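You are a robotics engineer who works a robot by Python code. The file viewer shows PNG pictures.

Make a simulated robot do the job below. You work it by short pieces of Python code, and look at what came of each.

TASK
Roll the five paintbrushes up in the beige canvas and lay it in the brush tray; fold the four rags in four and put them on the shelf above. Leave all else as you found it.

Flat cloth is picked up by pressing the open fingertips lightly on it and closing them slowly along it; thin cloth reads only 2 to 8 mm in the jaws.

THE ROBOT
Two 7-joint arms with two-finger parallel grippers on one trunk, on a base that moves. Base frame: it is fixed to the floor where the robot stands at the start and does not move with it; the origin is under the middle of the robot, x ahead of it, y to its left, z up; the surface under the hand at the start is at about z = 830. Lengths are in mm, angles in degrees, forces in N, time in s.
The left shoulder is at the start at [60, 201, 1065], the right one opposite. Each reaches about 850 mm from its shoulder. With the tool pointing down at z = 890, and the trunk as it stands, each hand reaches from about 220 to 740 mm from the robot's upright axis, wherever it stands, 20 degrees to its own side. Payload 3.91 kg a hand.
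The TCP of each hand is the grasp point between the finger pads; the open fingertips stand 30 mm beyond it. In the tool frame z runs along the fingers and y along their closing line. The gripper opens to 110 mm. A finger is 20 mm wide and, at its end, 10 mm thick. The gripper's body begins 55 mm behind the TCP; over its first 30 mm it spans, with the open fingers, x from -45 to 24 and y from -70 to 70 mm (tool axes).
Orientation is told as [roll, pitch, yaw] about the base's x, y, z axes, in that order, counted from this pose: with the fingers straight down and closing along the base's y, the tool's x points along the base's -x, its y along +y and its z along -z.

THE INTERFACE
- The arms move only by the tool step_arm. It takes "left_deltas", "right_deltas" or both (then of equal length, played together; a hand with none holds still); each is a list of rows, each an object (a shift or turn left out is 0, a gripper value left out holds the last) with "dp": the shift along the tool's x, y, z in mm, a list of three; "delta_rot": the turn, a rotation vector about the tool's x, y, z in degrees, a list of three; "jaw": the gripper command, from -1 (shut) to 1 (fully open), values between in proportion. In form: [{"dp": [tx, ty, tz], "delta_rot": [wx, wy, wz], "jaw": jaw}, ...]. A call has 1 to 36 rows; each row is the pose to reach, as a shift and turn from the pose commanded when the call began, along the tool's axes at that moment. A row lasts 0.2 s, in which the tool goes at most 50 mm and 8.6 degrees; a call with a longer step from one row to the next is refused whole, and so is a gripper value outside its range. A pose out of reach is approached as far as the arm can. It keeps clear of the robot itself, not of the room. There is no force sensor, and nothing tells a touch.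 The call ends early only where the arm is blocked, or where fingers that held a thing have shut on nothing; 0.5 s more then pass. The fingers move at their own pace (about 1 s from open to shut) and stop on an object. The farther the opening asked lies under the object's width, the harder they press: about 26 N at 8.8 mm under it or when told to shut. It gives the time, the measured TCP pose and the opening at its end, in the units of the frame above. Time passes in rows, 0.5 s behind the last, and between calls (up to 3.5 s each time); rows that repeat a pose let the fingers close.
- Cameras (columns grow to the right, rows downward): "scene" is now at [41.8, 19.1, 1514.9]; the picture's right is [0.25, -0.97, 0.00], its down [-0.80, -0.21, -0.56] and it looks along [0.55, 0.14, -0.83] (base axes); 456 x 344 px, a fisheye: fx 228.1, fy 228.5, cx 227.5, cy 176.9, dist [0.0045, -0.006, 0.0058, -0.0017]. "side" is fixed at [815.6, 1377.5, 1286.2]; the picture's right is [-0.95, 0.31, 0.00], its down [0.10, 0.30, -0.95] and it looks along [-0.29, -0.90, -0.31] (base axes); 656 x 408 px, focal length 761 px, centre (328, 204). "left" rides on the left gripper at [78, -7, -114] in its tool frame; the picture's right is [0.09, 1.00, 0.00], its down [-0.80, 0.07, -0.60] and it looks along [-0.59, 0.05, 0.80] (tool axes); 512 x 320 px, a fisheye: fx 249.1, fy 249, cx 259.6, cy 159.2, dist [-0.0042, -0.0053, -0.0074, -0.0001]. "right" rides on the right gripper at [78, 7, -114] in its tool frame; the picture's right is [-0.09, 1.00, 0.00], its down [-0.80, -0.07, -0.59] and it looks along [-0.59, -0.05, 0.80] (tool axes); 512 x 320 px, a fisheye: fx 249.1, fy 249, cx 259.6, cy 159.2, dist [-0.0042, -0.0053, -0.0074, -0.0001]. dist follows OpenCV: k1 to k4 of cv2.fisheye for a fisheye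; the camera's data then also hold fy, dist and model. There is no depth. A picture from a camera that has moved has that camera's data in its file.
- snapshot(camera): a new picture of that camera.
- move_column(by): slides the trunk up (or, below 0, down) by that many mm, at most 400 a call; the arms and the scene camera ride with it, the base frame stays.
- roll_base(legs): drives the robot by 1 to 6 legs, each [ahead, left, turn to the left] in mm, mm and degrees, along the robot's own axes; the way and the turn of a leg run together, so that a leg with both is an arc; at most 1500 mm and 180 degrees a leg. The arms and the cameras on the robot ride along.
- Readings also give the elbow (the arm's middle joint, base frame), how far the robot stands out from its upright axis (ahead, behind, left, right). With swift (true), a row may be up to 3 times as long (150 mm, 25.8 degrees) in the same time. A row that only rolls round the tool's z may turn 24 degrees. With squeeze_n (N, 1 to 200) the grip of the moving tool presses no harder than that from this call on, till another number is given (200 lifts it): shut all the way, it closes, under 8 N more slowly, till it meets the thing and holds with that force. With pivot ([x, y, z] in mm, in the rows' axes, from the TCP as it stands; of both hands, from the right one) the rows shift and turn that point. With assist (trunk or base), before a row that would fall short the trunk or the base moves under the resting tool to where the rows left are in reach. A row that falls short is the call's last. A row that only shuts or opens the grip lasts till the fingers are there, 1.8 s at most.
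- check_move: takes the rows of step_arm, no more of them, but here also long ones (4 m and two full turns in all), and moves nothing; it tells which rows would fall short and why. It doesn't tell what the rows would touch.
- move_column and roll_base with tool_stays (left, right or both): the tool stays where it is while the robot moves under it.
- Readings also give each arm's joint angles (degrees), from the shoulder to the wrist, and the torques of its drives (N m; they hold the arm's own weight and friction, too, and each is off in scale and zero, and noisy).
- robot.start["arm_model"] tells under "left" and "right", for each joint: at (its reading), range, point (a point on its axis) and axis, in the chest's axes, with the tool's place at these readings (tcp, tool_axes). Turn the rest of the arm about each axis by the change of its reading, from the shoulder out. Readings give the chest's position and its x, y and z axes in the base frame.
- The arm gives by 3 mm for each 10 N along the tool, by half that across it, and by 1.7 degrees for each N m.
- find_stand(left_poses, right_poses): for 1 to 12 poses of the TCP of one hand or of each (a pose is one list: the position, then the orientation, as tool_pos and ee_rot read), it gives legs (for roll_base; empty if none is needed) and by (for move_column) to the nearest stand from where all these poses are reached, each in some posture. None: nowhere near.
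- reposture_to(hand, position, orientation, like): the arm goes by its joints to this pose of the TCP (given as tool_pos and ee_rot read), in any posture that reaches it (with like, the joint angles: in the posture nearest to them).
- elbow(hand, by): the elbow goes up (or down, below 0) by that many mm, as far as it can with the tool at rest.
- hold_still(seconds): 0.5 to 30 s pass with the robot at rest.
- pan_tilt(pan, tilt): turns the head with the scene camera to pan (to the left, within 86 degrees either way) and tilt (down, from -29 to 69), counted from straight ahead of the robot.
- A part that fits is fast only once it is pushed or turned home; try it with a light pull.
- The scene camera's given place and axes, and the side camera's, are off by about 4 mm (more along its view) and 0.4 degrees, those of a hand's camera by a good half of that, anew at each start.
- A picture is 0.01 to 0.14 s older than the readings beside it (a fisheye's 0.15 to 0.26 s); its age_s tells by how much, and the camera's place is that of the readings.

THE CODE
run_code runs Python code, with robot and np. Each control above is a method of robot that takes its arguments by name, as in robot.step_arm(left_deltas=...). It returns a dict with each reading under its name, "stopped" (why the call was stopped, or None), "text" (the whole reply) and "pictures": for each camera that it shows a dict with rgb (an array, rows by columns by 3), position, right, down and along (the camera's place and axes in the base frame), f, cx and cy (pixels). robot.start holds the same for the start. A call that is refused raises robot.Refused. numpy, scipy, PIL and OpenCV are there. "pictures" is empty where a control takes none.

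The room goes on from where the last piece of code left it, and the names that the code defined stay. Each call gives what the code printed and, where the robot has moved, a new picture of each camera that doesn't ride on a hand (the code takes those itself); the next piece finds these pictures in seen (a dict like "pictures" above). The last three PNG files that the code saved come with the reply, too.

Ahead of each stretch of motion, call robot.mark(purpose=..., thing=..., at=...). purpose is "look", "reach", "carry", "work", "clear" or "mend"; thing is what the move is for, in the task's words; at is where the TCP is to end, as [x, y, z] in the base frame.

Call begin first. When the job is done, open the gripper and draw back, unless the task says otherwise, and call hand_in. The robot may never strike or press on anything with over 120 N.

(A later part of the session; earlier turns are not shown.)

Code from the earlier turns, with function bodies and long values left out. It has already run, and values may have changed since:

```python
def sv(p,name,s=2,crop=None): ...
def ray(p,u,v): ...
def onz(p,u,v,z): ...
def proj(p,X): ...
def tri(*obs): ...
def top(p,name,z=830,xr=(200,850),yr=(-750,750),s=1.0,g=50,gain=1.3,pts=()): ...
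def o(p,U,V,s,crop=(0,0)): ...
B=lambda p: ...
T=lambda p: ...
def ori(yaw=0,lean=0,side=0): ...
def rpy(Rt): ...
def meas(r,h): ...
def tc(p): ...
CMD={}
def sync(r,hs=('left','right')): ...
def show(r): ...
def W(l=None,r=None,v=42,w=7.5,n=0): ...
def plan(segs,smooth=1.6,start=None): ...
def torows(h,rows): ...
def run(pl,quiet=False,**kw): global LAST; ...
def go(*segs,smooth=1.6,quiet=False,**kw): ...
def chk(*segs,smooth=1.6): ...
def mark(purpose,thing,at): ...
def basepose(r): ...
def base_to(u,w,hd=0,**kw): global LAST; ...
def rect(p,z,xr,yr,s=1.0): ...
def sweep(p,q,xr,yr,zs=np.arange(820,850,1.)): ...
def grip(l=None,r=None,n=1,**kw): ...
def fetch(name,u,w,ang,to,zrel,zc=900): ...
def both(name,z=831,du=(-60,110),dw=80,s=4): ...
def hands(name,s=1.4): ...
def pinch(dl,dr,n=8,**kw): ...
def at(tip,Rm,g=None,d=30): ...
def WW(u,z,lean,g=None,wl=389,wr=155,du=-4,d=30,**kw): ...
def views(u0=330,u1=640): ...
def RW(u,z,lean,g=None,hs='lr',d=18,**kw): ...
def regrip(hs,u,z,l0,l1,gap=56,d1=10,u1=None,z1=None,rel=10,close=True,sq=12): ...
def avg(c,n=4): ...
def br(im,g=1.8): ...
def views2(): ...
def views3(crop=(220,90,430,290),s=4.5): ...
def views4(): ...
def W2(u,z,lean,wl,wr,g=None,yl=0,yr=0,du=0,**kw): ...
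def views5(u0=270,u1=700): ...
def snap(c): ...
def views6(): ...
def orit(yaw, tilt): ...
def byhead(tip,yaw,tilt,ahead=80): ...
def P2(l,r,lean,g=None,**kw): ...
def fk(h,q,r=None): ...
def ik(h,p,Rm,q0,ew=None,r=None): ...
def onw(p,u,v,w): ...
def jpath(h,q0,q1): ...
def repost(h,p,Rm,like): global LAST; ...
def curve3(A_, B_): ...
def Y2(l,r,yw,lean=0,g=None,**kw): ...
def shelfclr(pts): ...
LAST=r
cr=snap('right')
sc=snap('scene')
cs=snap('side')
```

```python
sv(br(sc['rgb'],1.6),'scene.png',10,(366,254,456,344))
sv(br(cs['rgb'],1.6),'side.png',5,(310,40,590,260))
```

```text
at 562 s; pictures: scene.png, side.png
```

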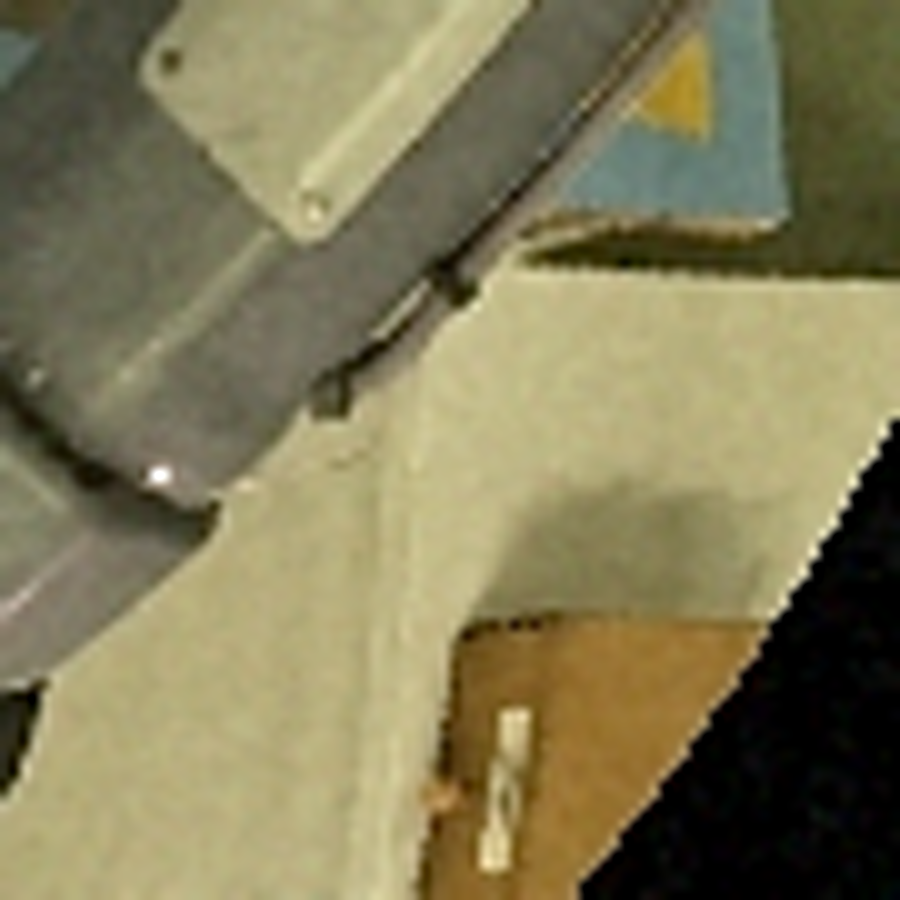

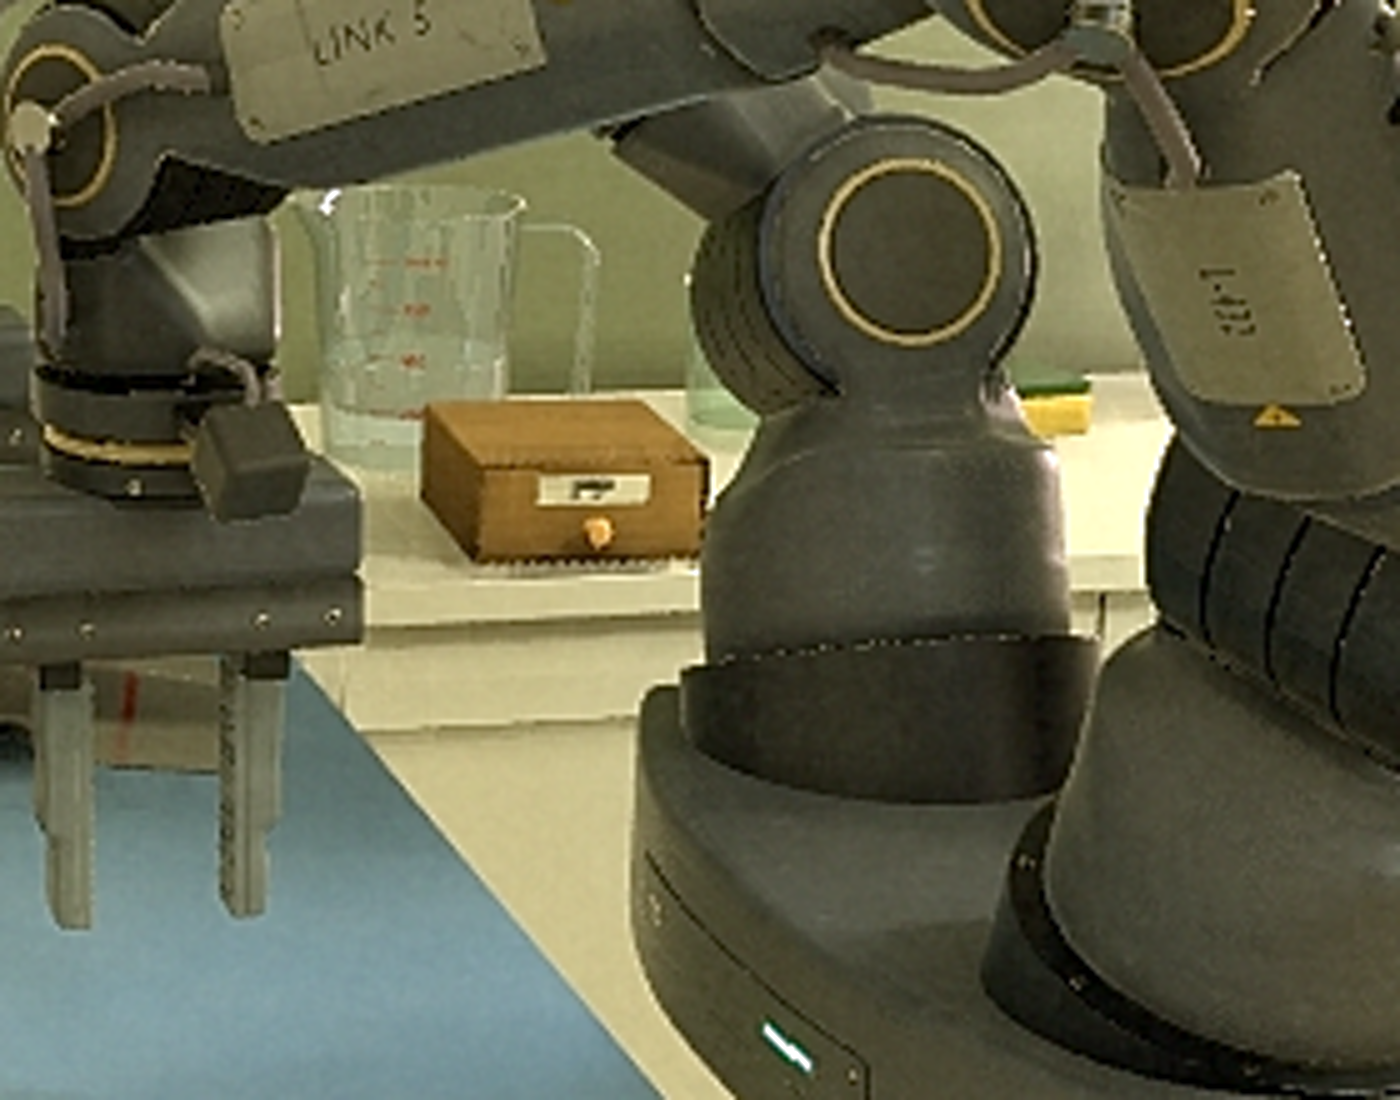

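```python
C1=(366,254);C2=(310,40)
print('knob',tri(o(sc,443,797,10,C1),o(cs,598,532,5,C2)))
print('label',tri(o(sc,507,790,10,C1),o(cs,593,489,5,C2)))
print('box corner',tri(o(sc,462,632,10,C1),o(cs,478,562,5,C2)))
X=tri(o(sc,462,632,10,C1),o(cs,478,562,5,C2))[0]
for U,V in((370,590),(690,575),(1100,555)):print('edge',onz(*o(cs,U,V,5,C2),X[2]).round())
for U,V in((420,400),(385,800),(600,275),(880,282)):print('edge sc',onz(*o(sc,U,V,10,C1),X[2]).round())
print('beaker',onz(*o(cs,410,465,5,C2),X[2]).round())
print(robot.start['stands out'] if 'stands out' in robot.start else None, basepose(LAST))
print(robot.start['text'][:1500])
```

```text
knob (array([  43. , -295.1,  826.2]), [[-0.1, 0.3], [-0.3, -0.1]])
label (array([  43.1, -307.2,  845.6]), [[-0.2, 0.4], [-0.6, -0.2]])
box corner (array([ 100. , -312.2,  809.7]), [[-0.2, 0.4], [-0.6, -0.3]])
edge [ 166. -267.  810.]
edge [   4. -265.  810.]
edge [-212. -264.  810.]
edge sc [ 184. -286.  810.]
edge sc [  44. -283.  810.]
edge sc [ 232. -384.  810.]
edge sc [ 232. -571.  810.]
beaker [  75. -523.  810.]
[430.0, 290.0, 430.0, 300.0] (array([ 11.11935105, 286.89356917]), 0.40000000000000036)
clock: 0.0
left_tool_pos: [318.6, 355.7, 1036.9]
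left_ee_rot: [-0.1, 0.1, 0.0]
left_finger_gap: 110.0
left_joint angles: [16.6, -3.1, -1.3, 115.3, -21.5, 63.2, -8.9]
left_joint torques: [-1.2, -6.41, 1.28, -4.98, -0.02, -0.02, -0.02]
left_elbow: [42.0, 312.0, 1384.0]
right_tool_pos: [375.9, -14.0, 1045.6]
right_ee_rot: [-0.1, 0.2, 0.1]
right_finger_gap: 110.0
right_joint angles: [-36.5, 26.3, 0.9, 101.7, -17.8, 65.7, 46.6]
right_joint torques: [-3.16, -8.39, 0.88, -6.02, -0.07, -0.01, 0.04]
right_elbow: [180.0, -222.0, 1380.0]
trunk travel left (down, up): [-509.0, 81.0]
robot x, y, heading: [-1.8, -3.7, -0.1]
stands out: [430.0, 290.0, 430.0, 300.0]
chest position: [1.3, 0.8, 1064.5]
chest axes: [[1.0, 0.0, -0.0012], [0.0, 1.0, -0.0007], [0.0012, 0.0007, 1.0]]
head pan, tilt: [14.4, 55.5]
at 562 s; pictures: none, as the robot has not moved
```

```python
mark('reach','grey rag',[470,-23,935])
r=robot.move_column(by=30);LAST=r;sync(r)
base_to(11,75,0)
r=robot.pan_tilt(pan=0,tilt=57);LAST=r
sc=snap('scene');top(sc,'top.png',831,(240,800),(-500,300),1.8,50,gain=1.5)
hands('hands.png')
```

```text
(array([11.01213145, 84.27017836]), 0.0) None
t=564.7 stopped=None
 l p=[420.5 219.3 964.5] err=[0. 0. 0.] aerr=0.0 gap=40.6 q=[28, 39, 60, 110, -54, 73, -34] el=[ 256.  468. 1263.]
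 r p=[469.4 -21.3 965.3] err=[0. 0. 0.] aerr=0.0 gap=39.0 q=[4, 36, 32, 98, -41, 65, -43] el=[ 270. -228. 1302.]
at 566 s; pictures: scene, side, top.png, hands.png
```

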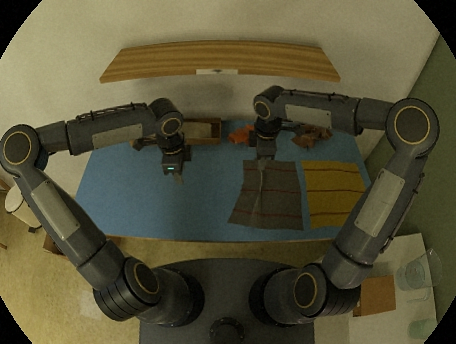

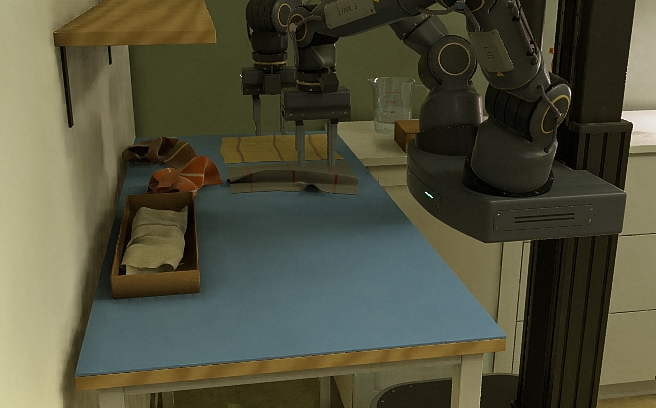

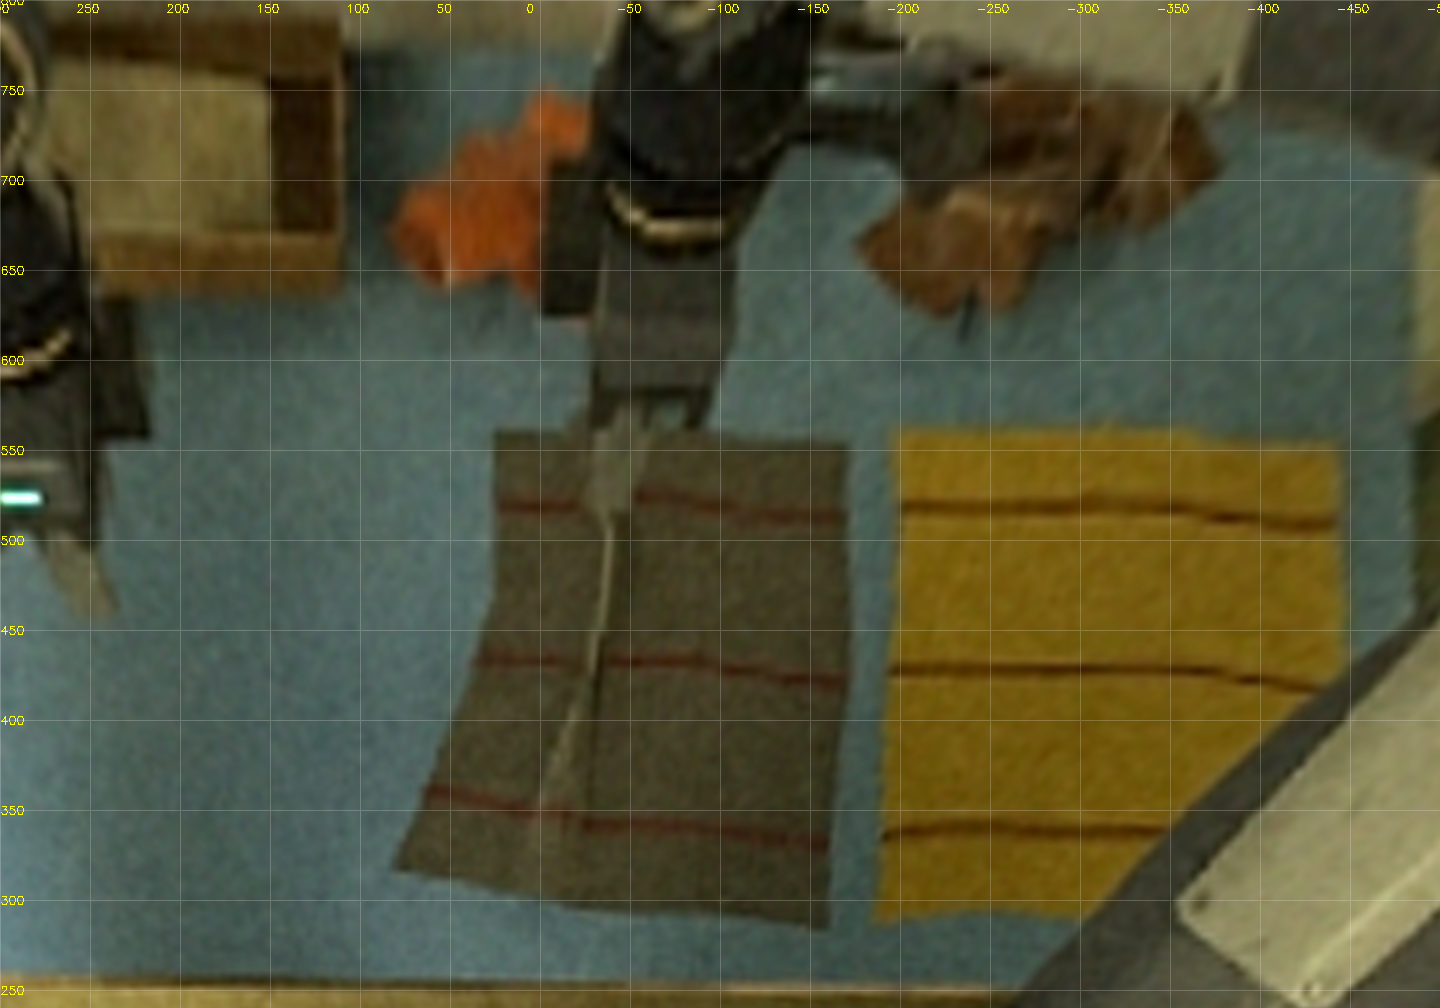

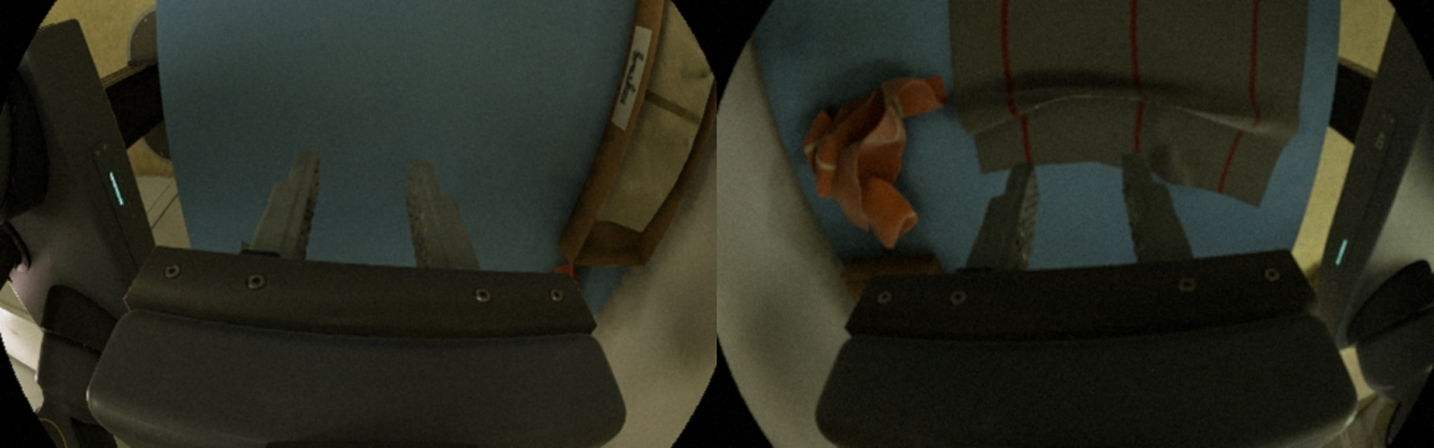

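```python
cr=snap('right');top(cr,'top.png',831,(260,780),(-190,130),2.5,20,gain=2)
top(sc,'shelf.png',1192,(520,820),(-450,550),1.4,50,gain=1.3)
```

```text
at 566 s; pictures: top.png, shelf.png
```

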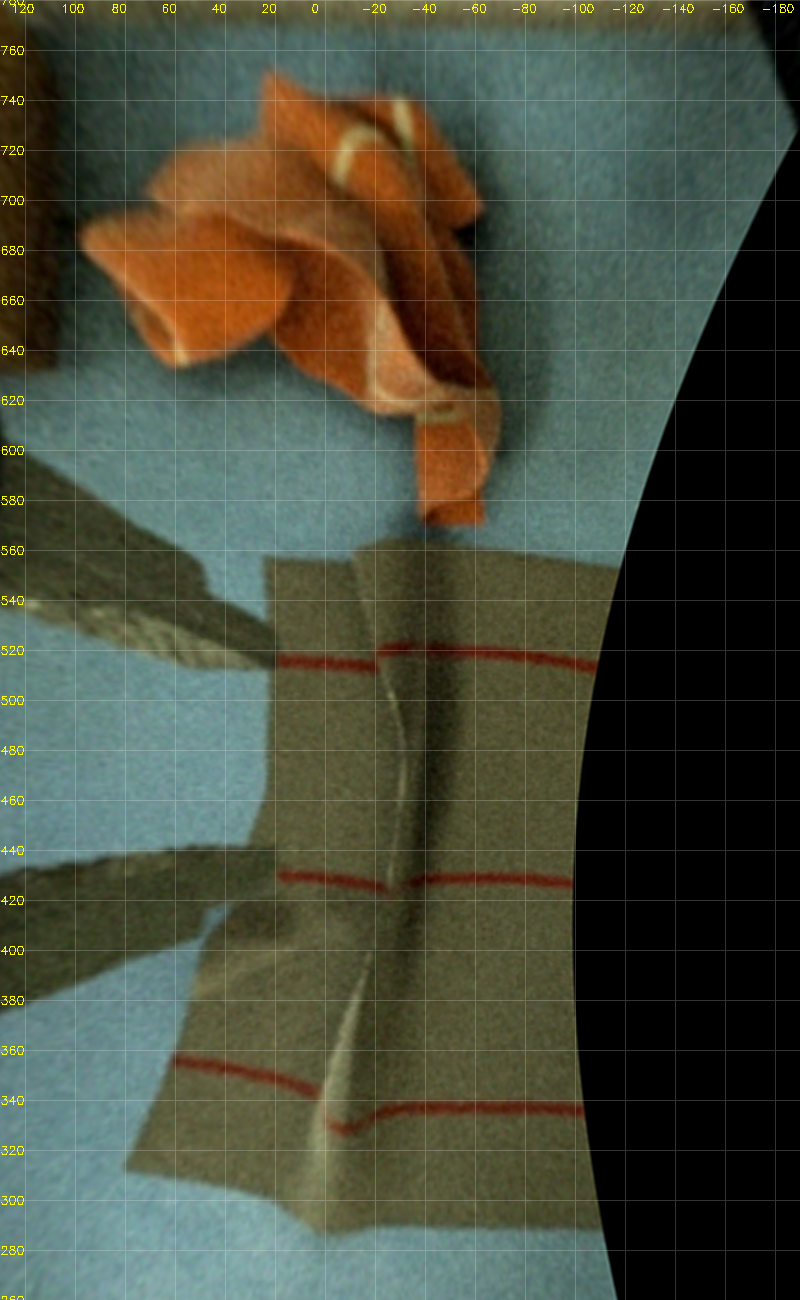

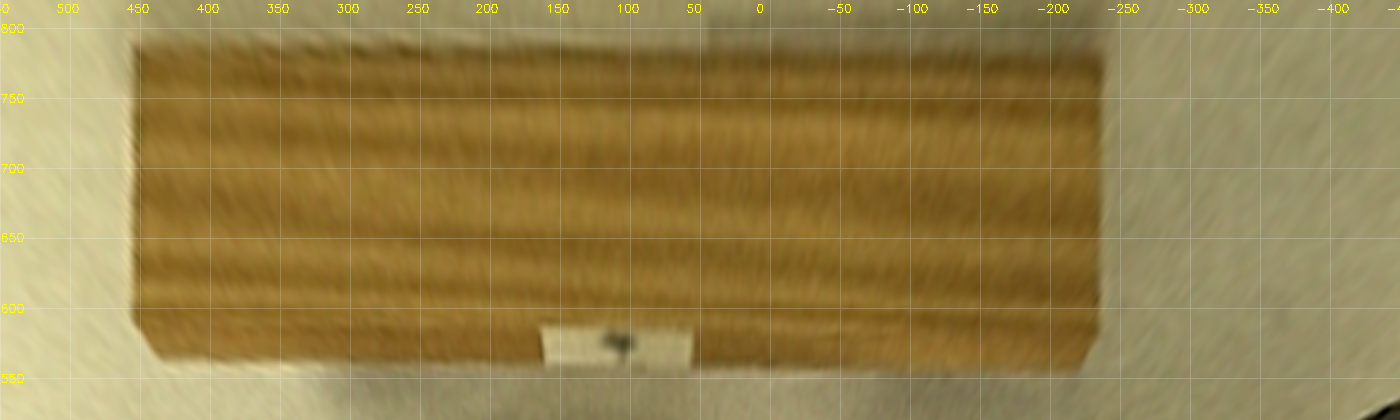

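```python
mark('reach','grey rag',[478,6,859])
segs=[W(l=([472,20,905],ori(-90),100),r=([428,-135,900],ori(90),40),v=36),W(l=([478,6,875],ori(-90),100),r=([424,-139,875],ori(90),40),v=16),W(l=([478,6,859.5],ori(-90),100),r=([423.5,-139,859],ori(90),40),v=8)]
chk(*segs);go(*segs)
mark('work','grey rag',[474,55,859.5])
go(W(l=([474,55,859.5],ori(-85),100),v=10))
top(snap('scene'),'top.png',831,(240,620),(-250,200),3,50,gain=1.6)
both('both.png',831,(-150,150),90,3)
```

```text
12 rows: every row is in reach
t=568.4 stopped=None
 l p=[477.5   4.  861.5] err=[-0.5 -2.   2. ] aerr=0.2 gap=99.6 q=[-6, 71, 45, 82, -66, 71, -17] el=[ 387.  286. 1167.]
 r p=[ 423.4 -140.6  861.5] err=[-0.1 -1.6  2.5] aerr=0.2 gap=39.0 q=[20, 34, 23, 115, -51, 45, -51] el=[ 251. -279. 1289.]
t=570.1 stopped=None
 l p=[474.2  52.6 861.5] err=[ 0.2 -2.4  2. ] aerr=0.1 gap=99.6 q=[0, 66, 45, 89, -66, 69, -14] el=[ 380.  330. 1179.]
 r p=[ 423.5 -140.5  861.4] err=[-0.  -1.5  2.4] aerr=0.2 gap=39.0 q=[20, 35, 23, 115, -51, 45, -51] el=[ 252. -278. 1289.]
at 570 s; pictures: scene, side, top.png, both.png
```

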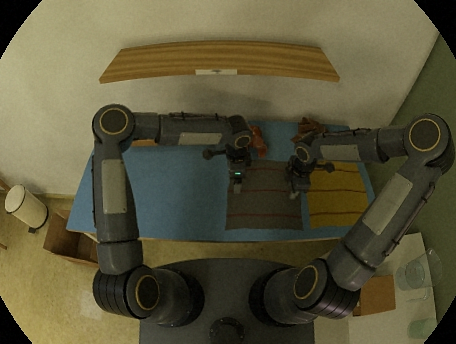

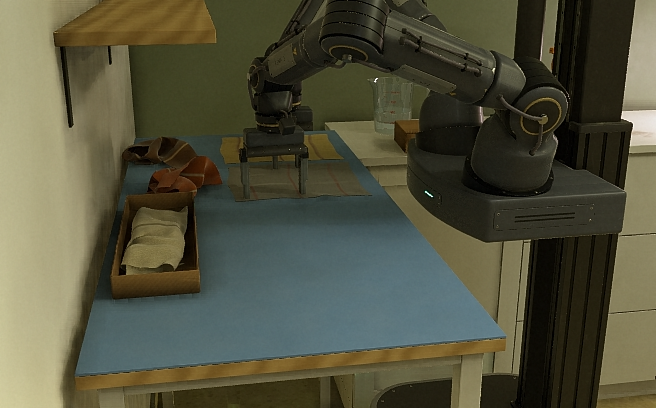

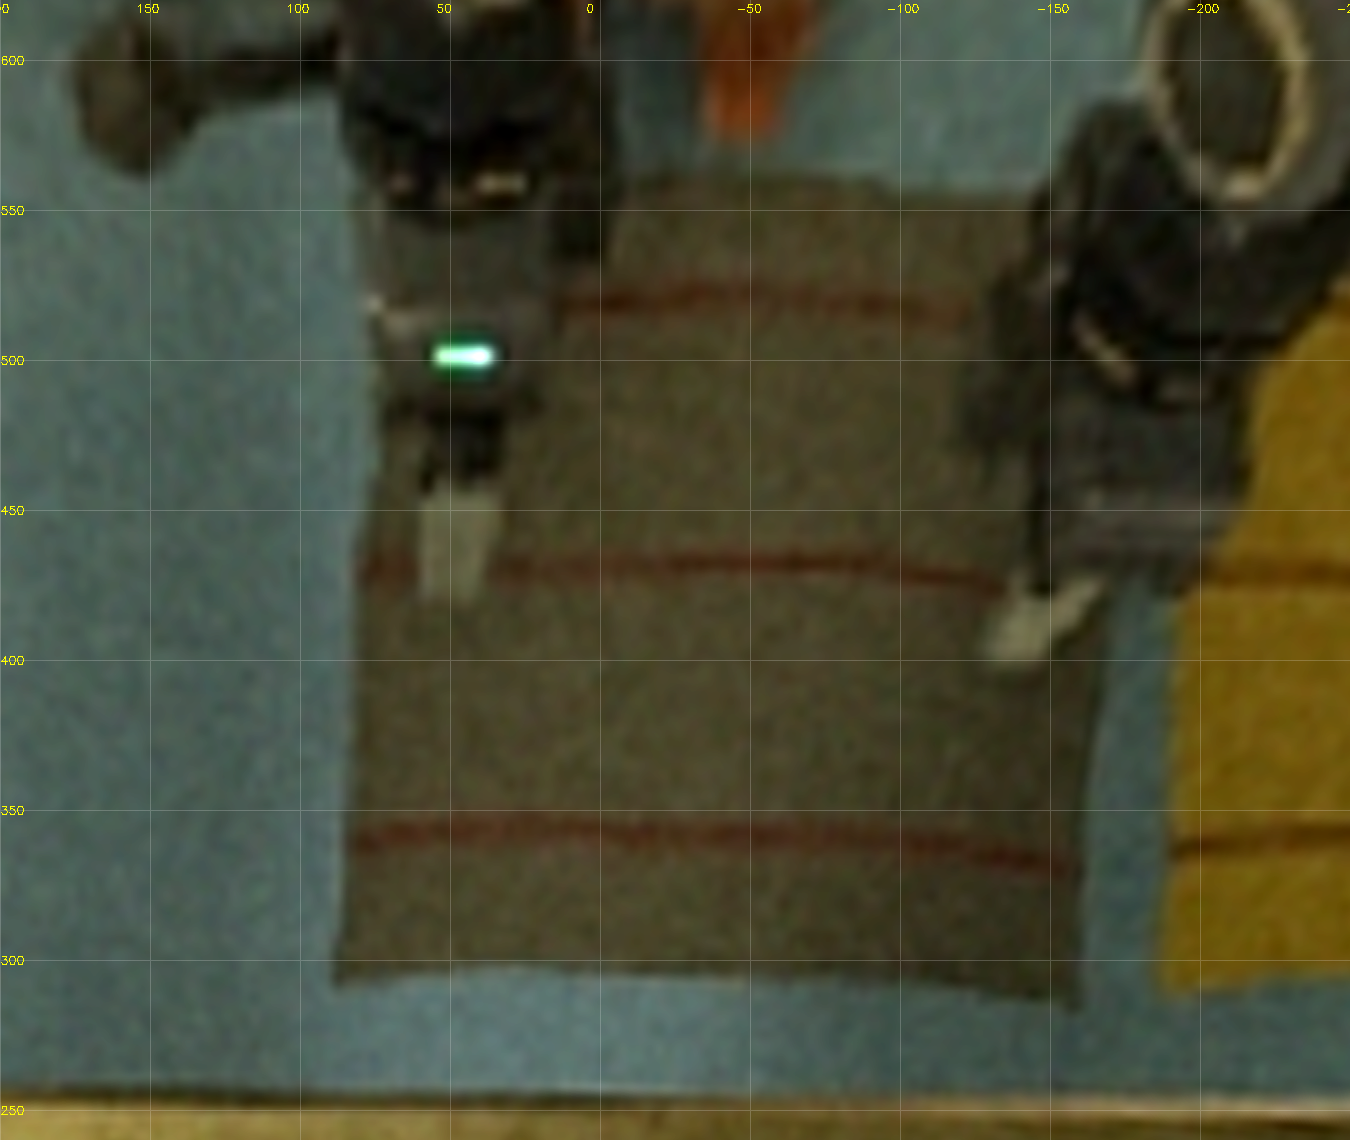

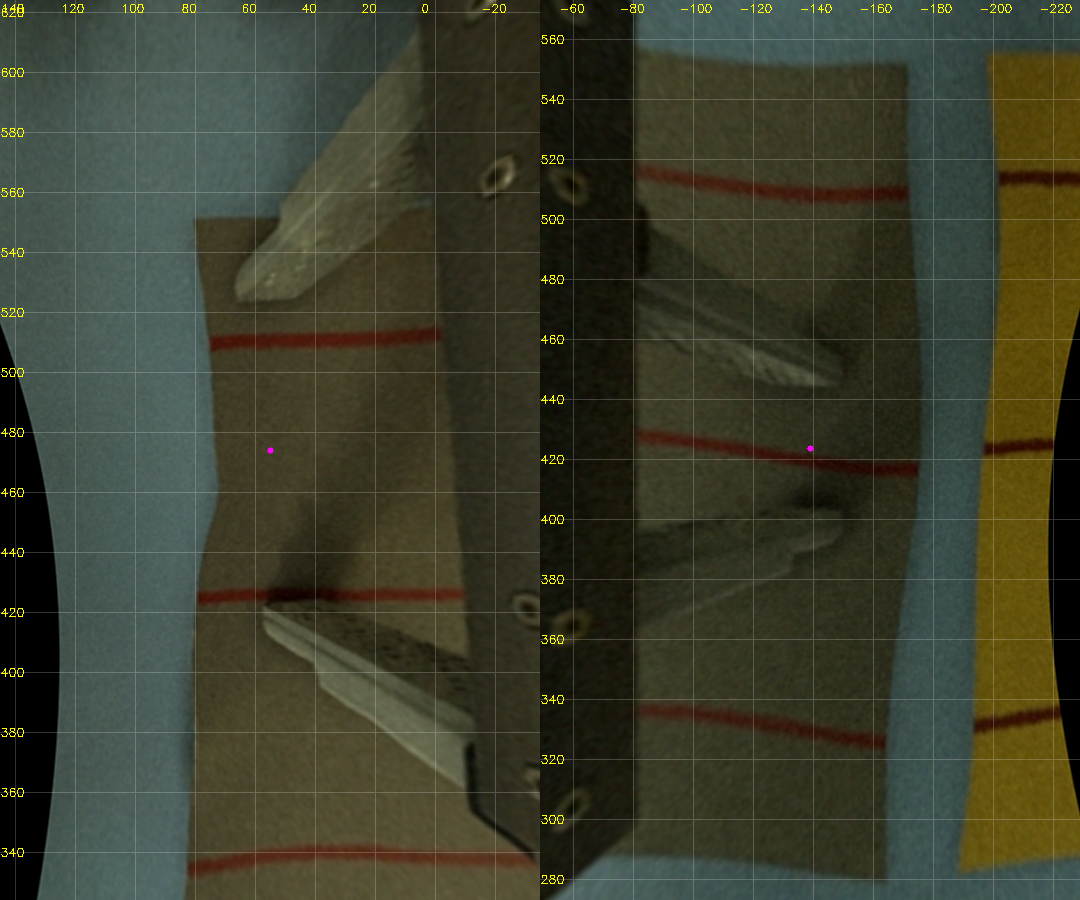

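```python
for h in CMD: CMD[h][0]=CMD[h][0]+np.array([0,-1.6,0])
mark('reach','grey rag',[425,50,859])
go(W(l=([472,53,872],ori(-86),100),r=([423,-141,868],ori(90),42),v=10),W(l=([427,51,872],ori(-90),42),r=([419.5,-143,868],ori(88),42),v=14),W(l=([425,50,859],ori(-90),42),r=([419,-143,859],ori(88),42),v=7),quiet=True)
pinch([0,-3,0],[0,3,0])
both('both.png',831,(-150,150),90,3)
top(snap('scene'),'top.png',831,(240,620),(-250,200),3,50,gain=1.6)
```

```text
t=580.5 stopped=None
 l p=[424.7  48.1 861.4] err=[-0.3  1.1  2.4] aerr=0.4 gap=2.3 q=[-1, 64, 46, 99, -67, 67, -10] el=[ 374.  329. 1192.]
 r p=[ 419.  -140.2  861.4] err=[ 0.  -0.2  2.4] aerr=0.3 gap=2.6 q=[20, 34, 22, 115, -50, 45, -49] el=[ 250. -277. 1290.]
at 581 s; pictures: scene, side, both.png, top.png
```

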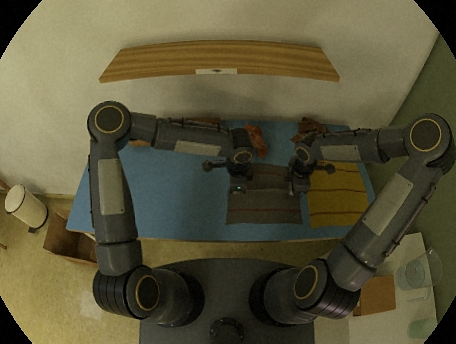

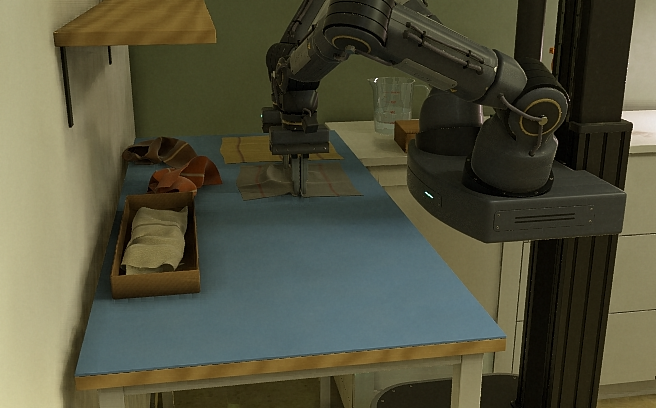

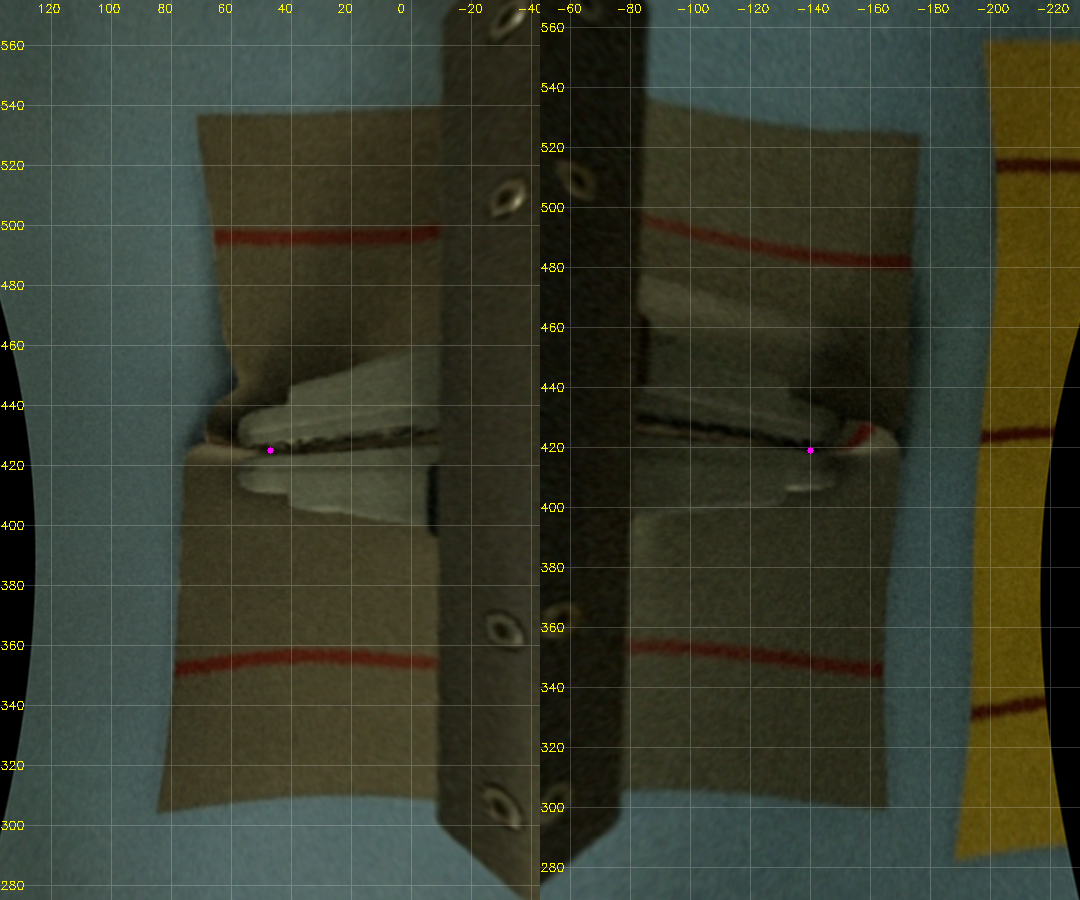

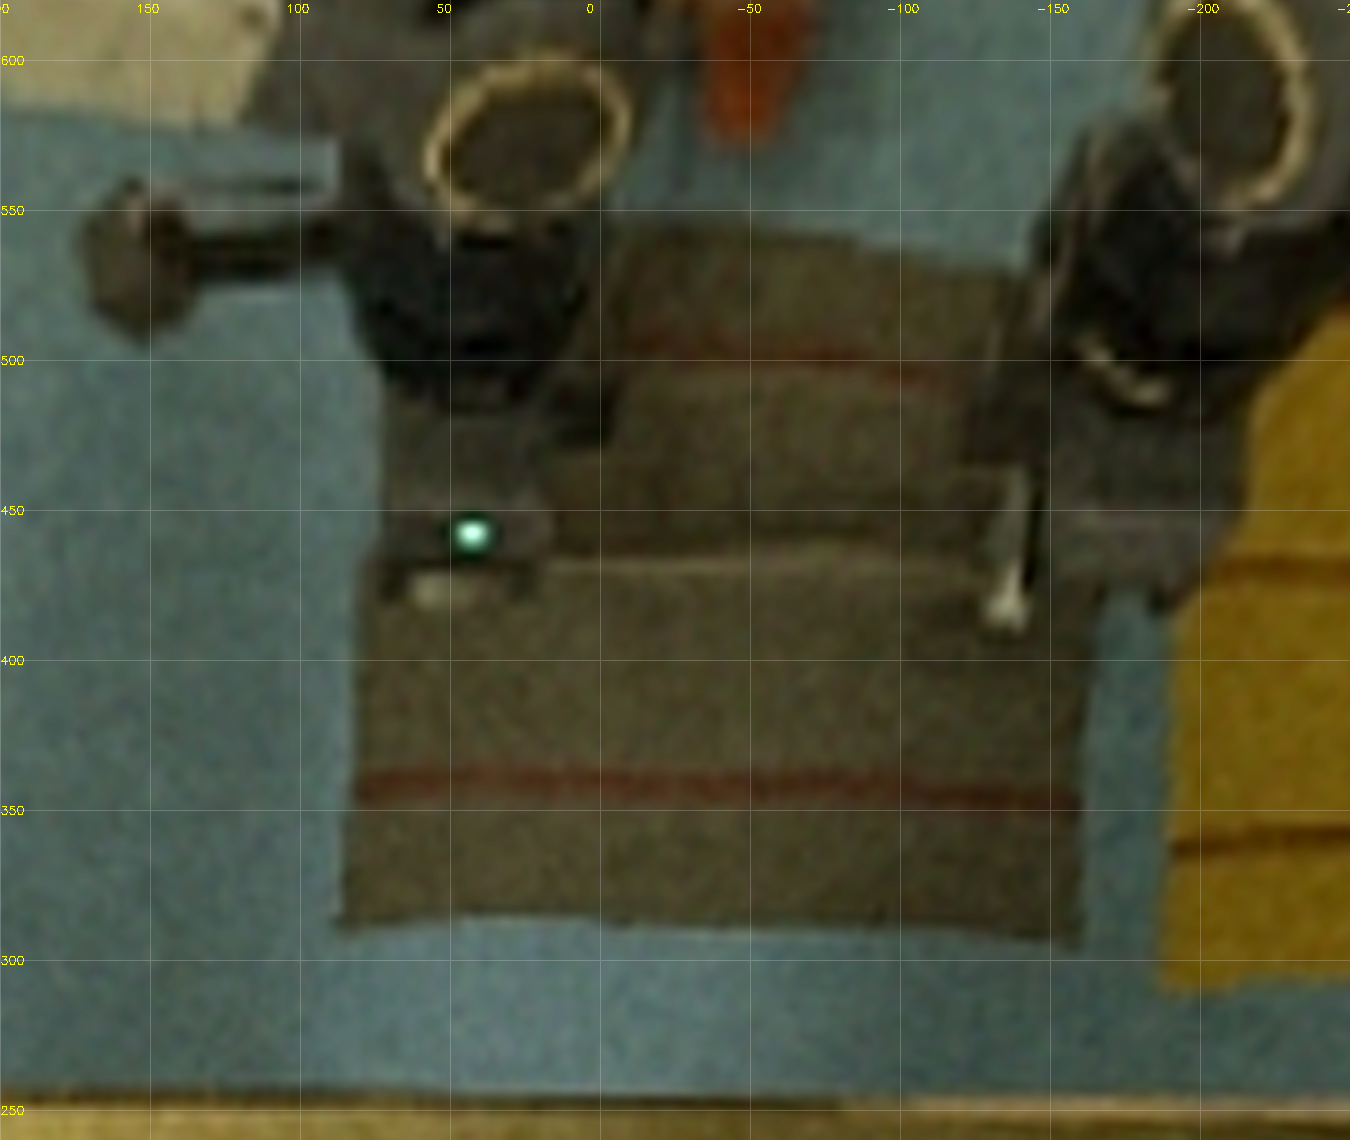

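```python
def H2(u,z,lean,wl,wr,g=None,**kw): return W(l=at([u,wl,z],ori(-90,lean),g),r=at([u,wr,z],ori(90,lean),g),**kw)
mark('work','grey rag',[355,-140,1008])
go(H2(420,880,0,46,-140,v=18),H2(400,955,0,46,-140,v=24),H2(355,980,0,46,-140,v=22))
sv(br(snap('side')['rgb'],1.8),'side.png',6,(250,80,410,220))
hands('hands.png')
```

```text
t=583.1 stopped=None
 l p=[ 354.7   46.5 1010.2] err=[-0.3  0.5  0.2] aerr=0.4 gap=2.3 q=[-3, 46, 60, 104, -50, 79, -7] el=[ 314.  350. 1275.]
 r p=[ 354.8 -139.6 1009.6] err=[-0.2  0.4 -0.4] aerr=0.3 gap=2.6 q=[23, 5, 33, 120, -26, 62, -66] el=[ 100. -248. 1362.]
at 584 s; pictures: scene, side, side.png, hands.png
```

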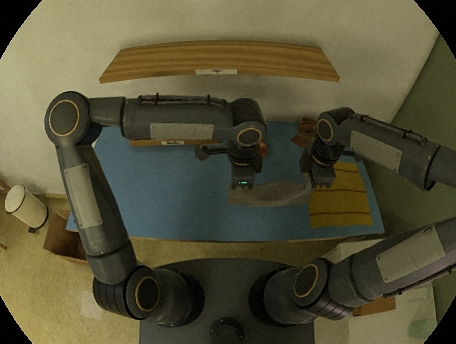

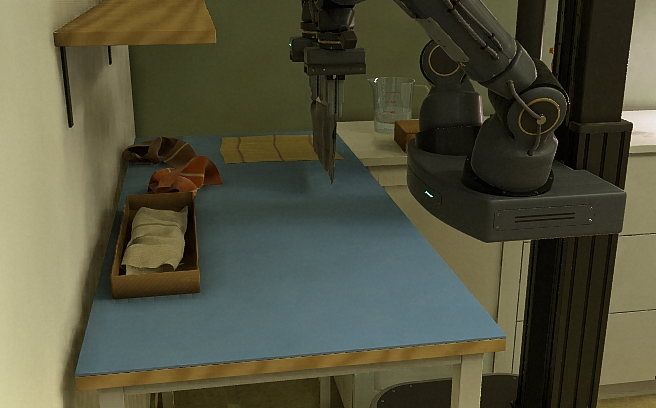

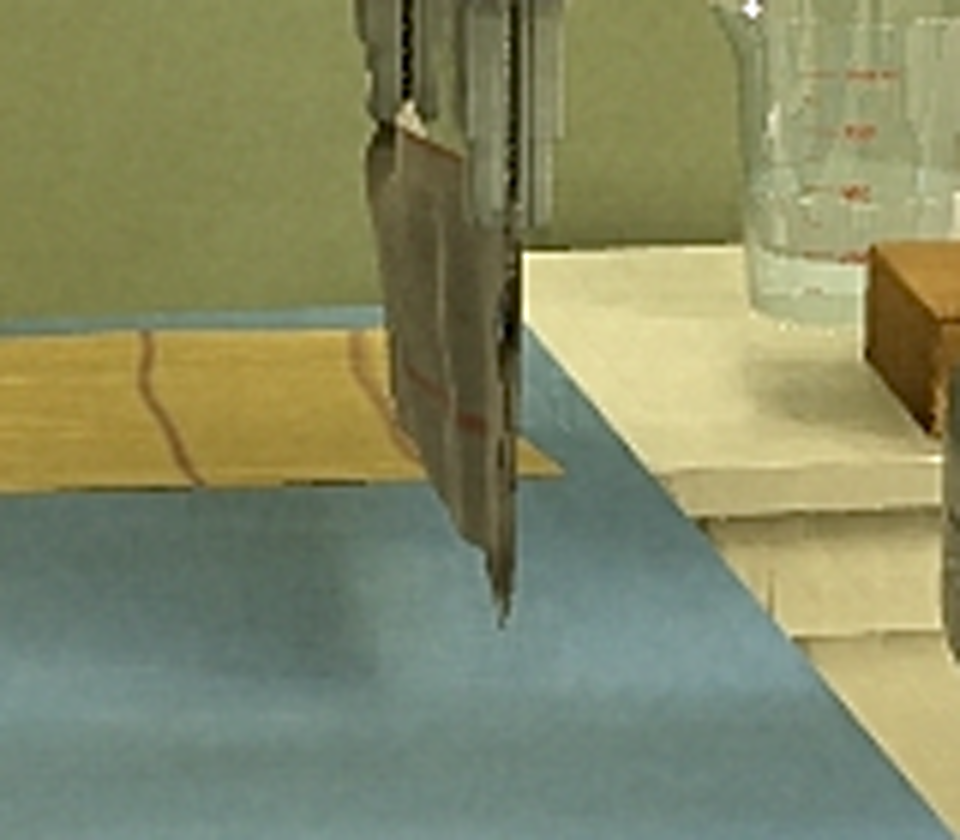

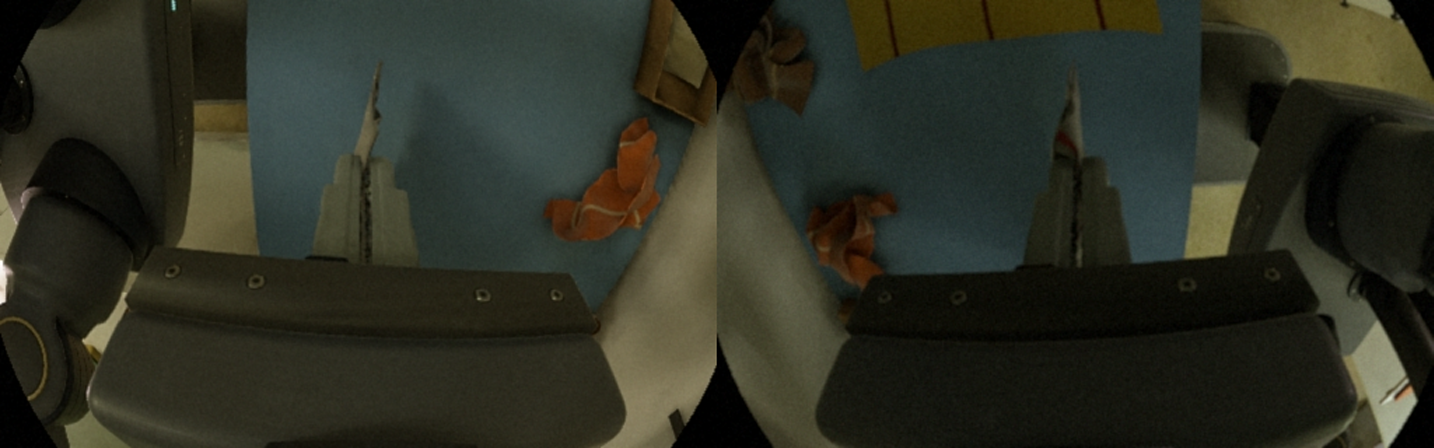

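```python
segs=[H2(372,957,3,46,-140,v=18),H2(468,866,20,46,-140,v=20),H2(497,841,25,46,-140,v=14)]
chk(*segs)
mark('work','grey rag',[510,-140,868])
go(*segs)
sv(br(snap('side')['rgb'],1.8),'side0.png',6,(200,100,390,220))
mark('clear','grey rag',[520,-140,915])
go(H2(499,843,25,46,-140,18,n=2),H2(512,860,22,46,-140,22,v=12),H2(512,895,12,50,-140,30,v=18))
sv(br(snap('side')['rgb'],1.8),'side.png',6,(200,100,390,220))
top(snap('scene'),'top.png',833,(300,620),(-250,200),3,50,gain=1.7)
```

```text
14 rows: every row is in reach
t=587.7 stopped=None
 l p=[509.9  47.4 868.3] err=[0.2 1.4 0.1] aerr=0.4 gap=2.3 q=[-3, 79, 48, 56, -49, 95, -40] el=[ 401.  286. 1117.]
 r p=[ 509.4 -139.7  868.1] err=[-0.3  0.3 -0.1] aerr=0.2 gap=2.6 q=[16, 56, 24, 73, -37, 85, -68] el=[ 342. -255. 1201.]
t=590.0 stopped=None
 l p=[518.3  50.5 924.4] err=[0.1 0.5 0.1] aerr=0.2 gap=28.9 q=[-3, 70, 50, 66, -54, 89, -35] el=[ 386.  308. 1168.]
 r p=[ 518.9 -139.8  923.9] err=[ 0.7  0.2 -0.4] aerr=0.1 gap=29.1 q=[16, 45, 27, 81, -38, 77, -66] el=[ 302. -262. 1253.]
at 590 s; pictures: scene, side, side0.png, side.png, top.png
```

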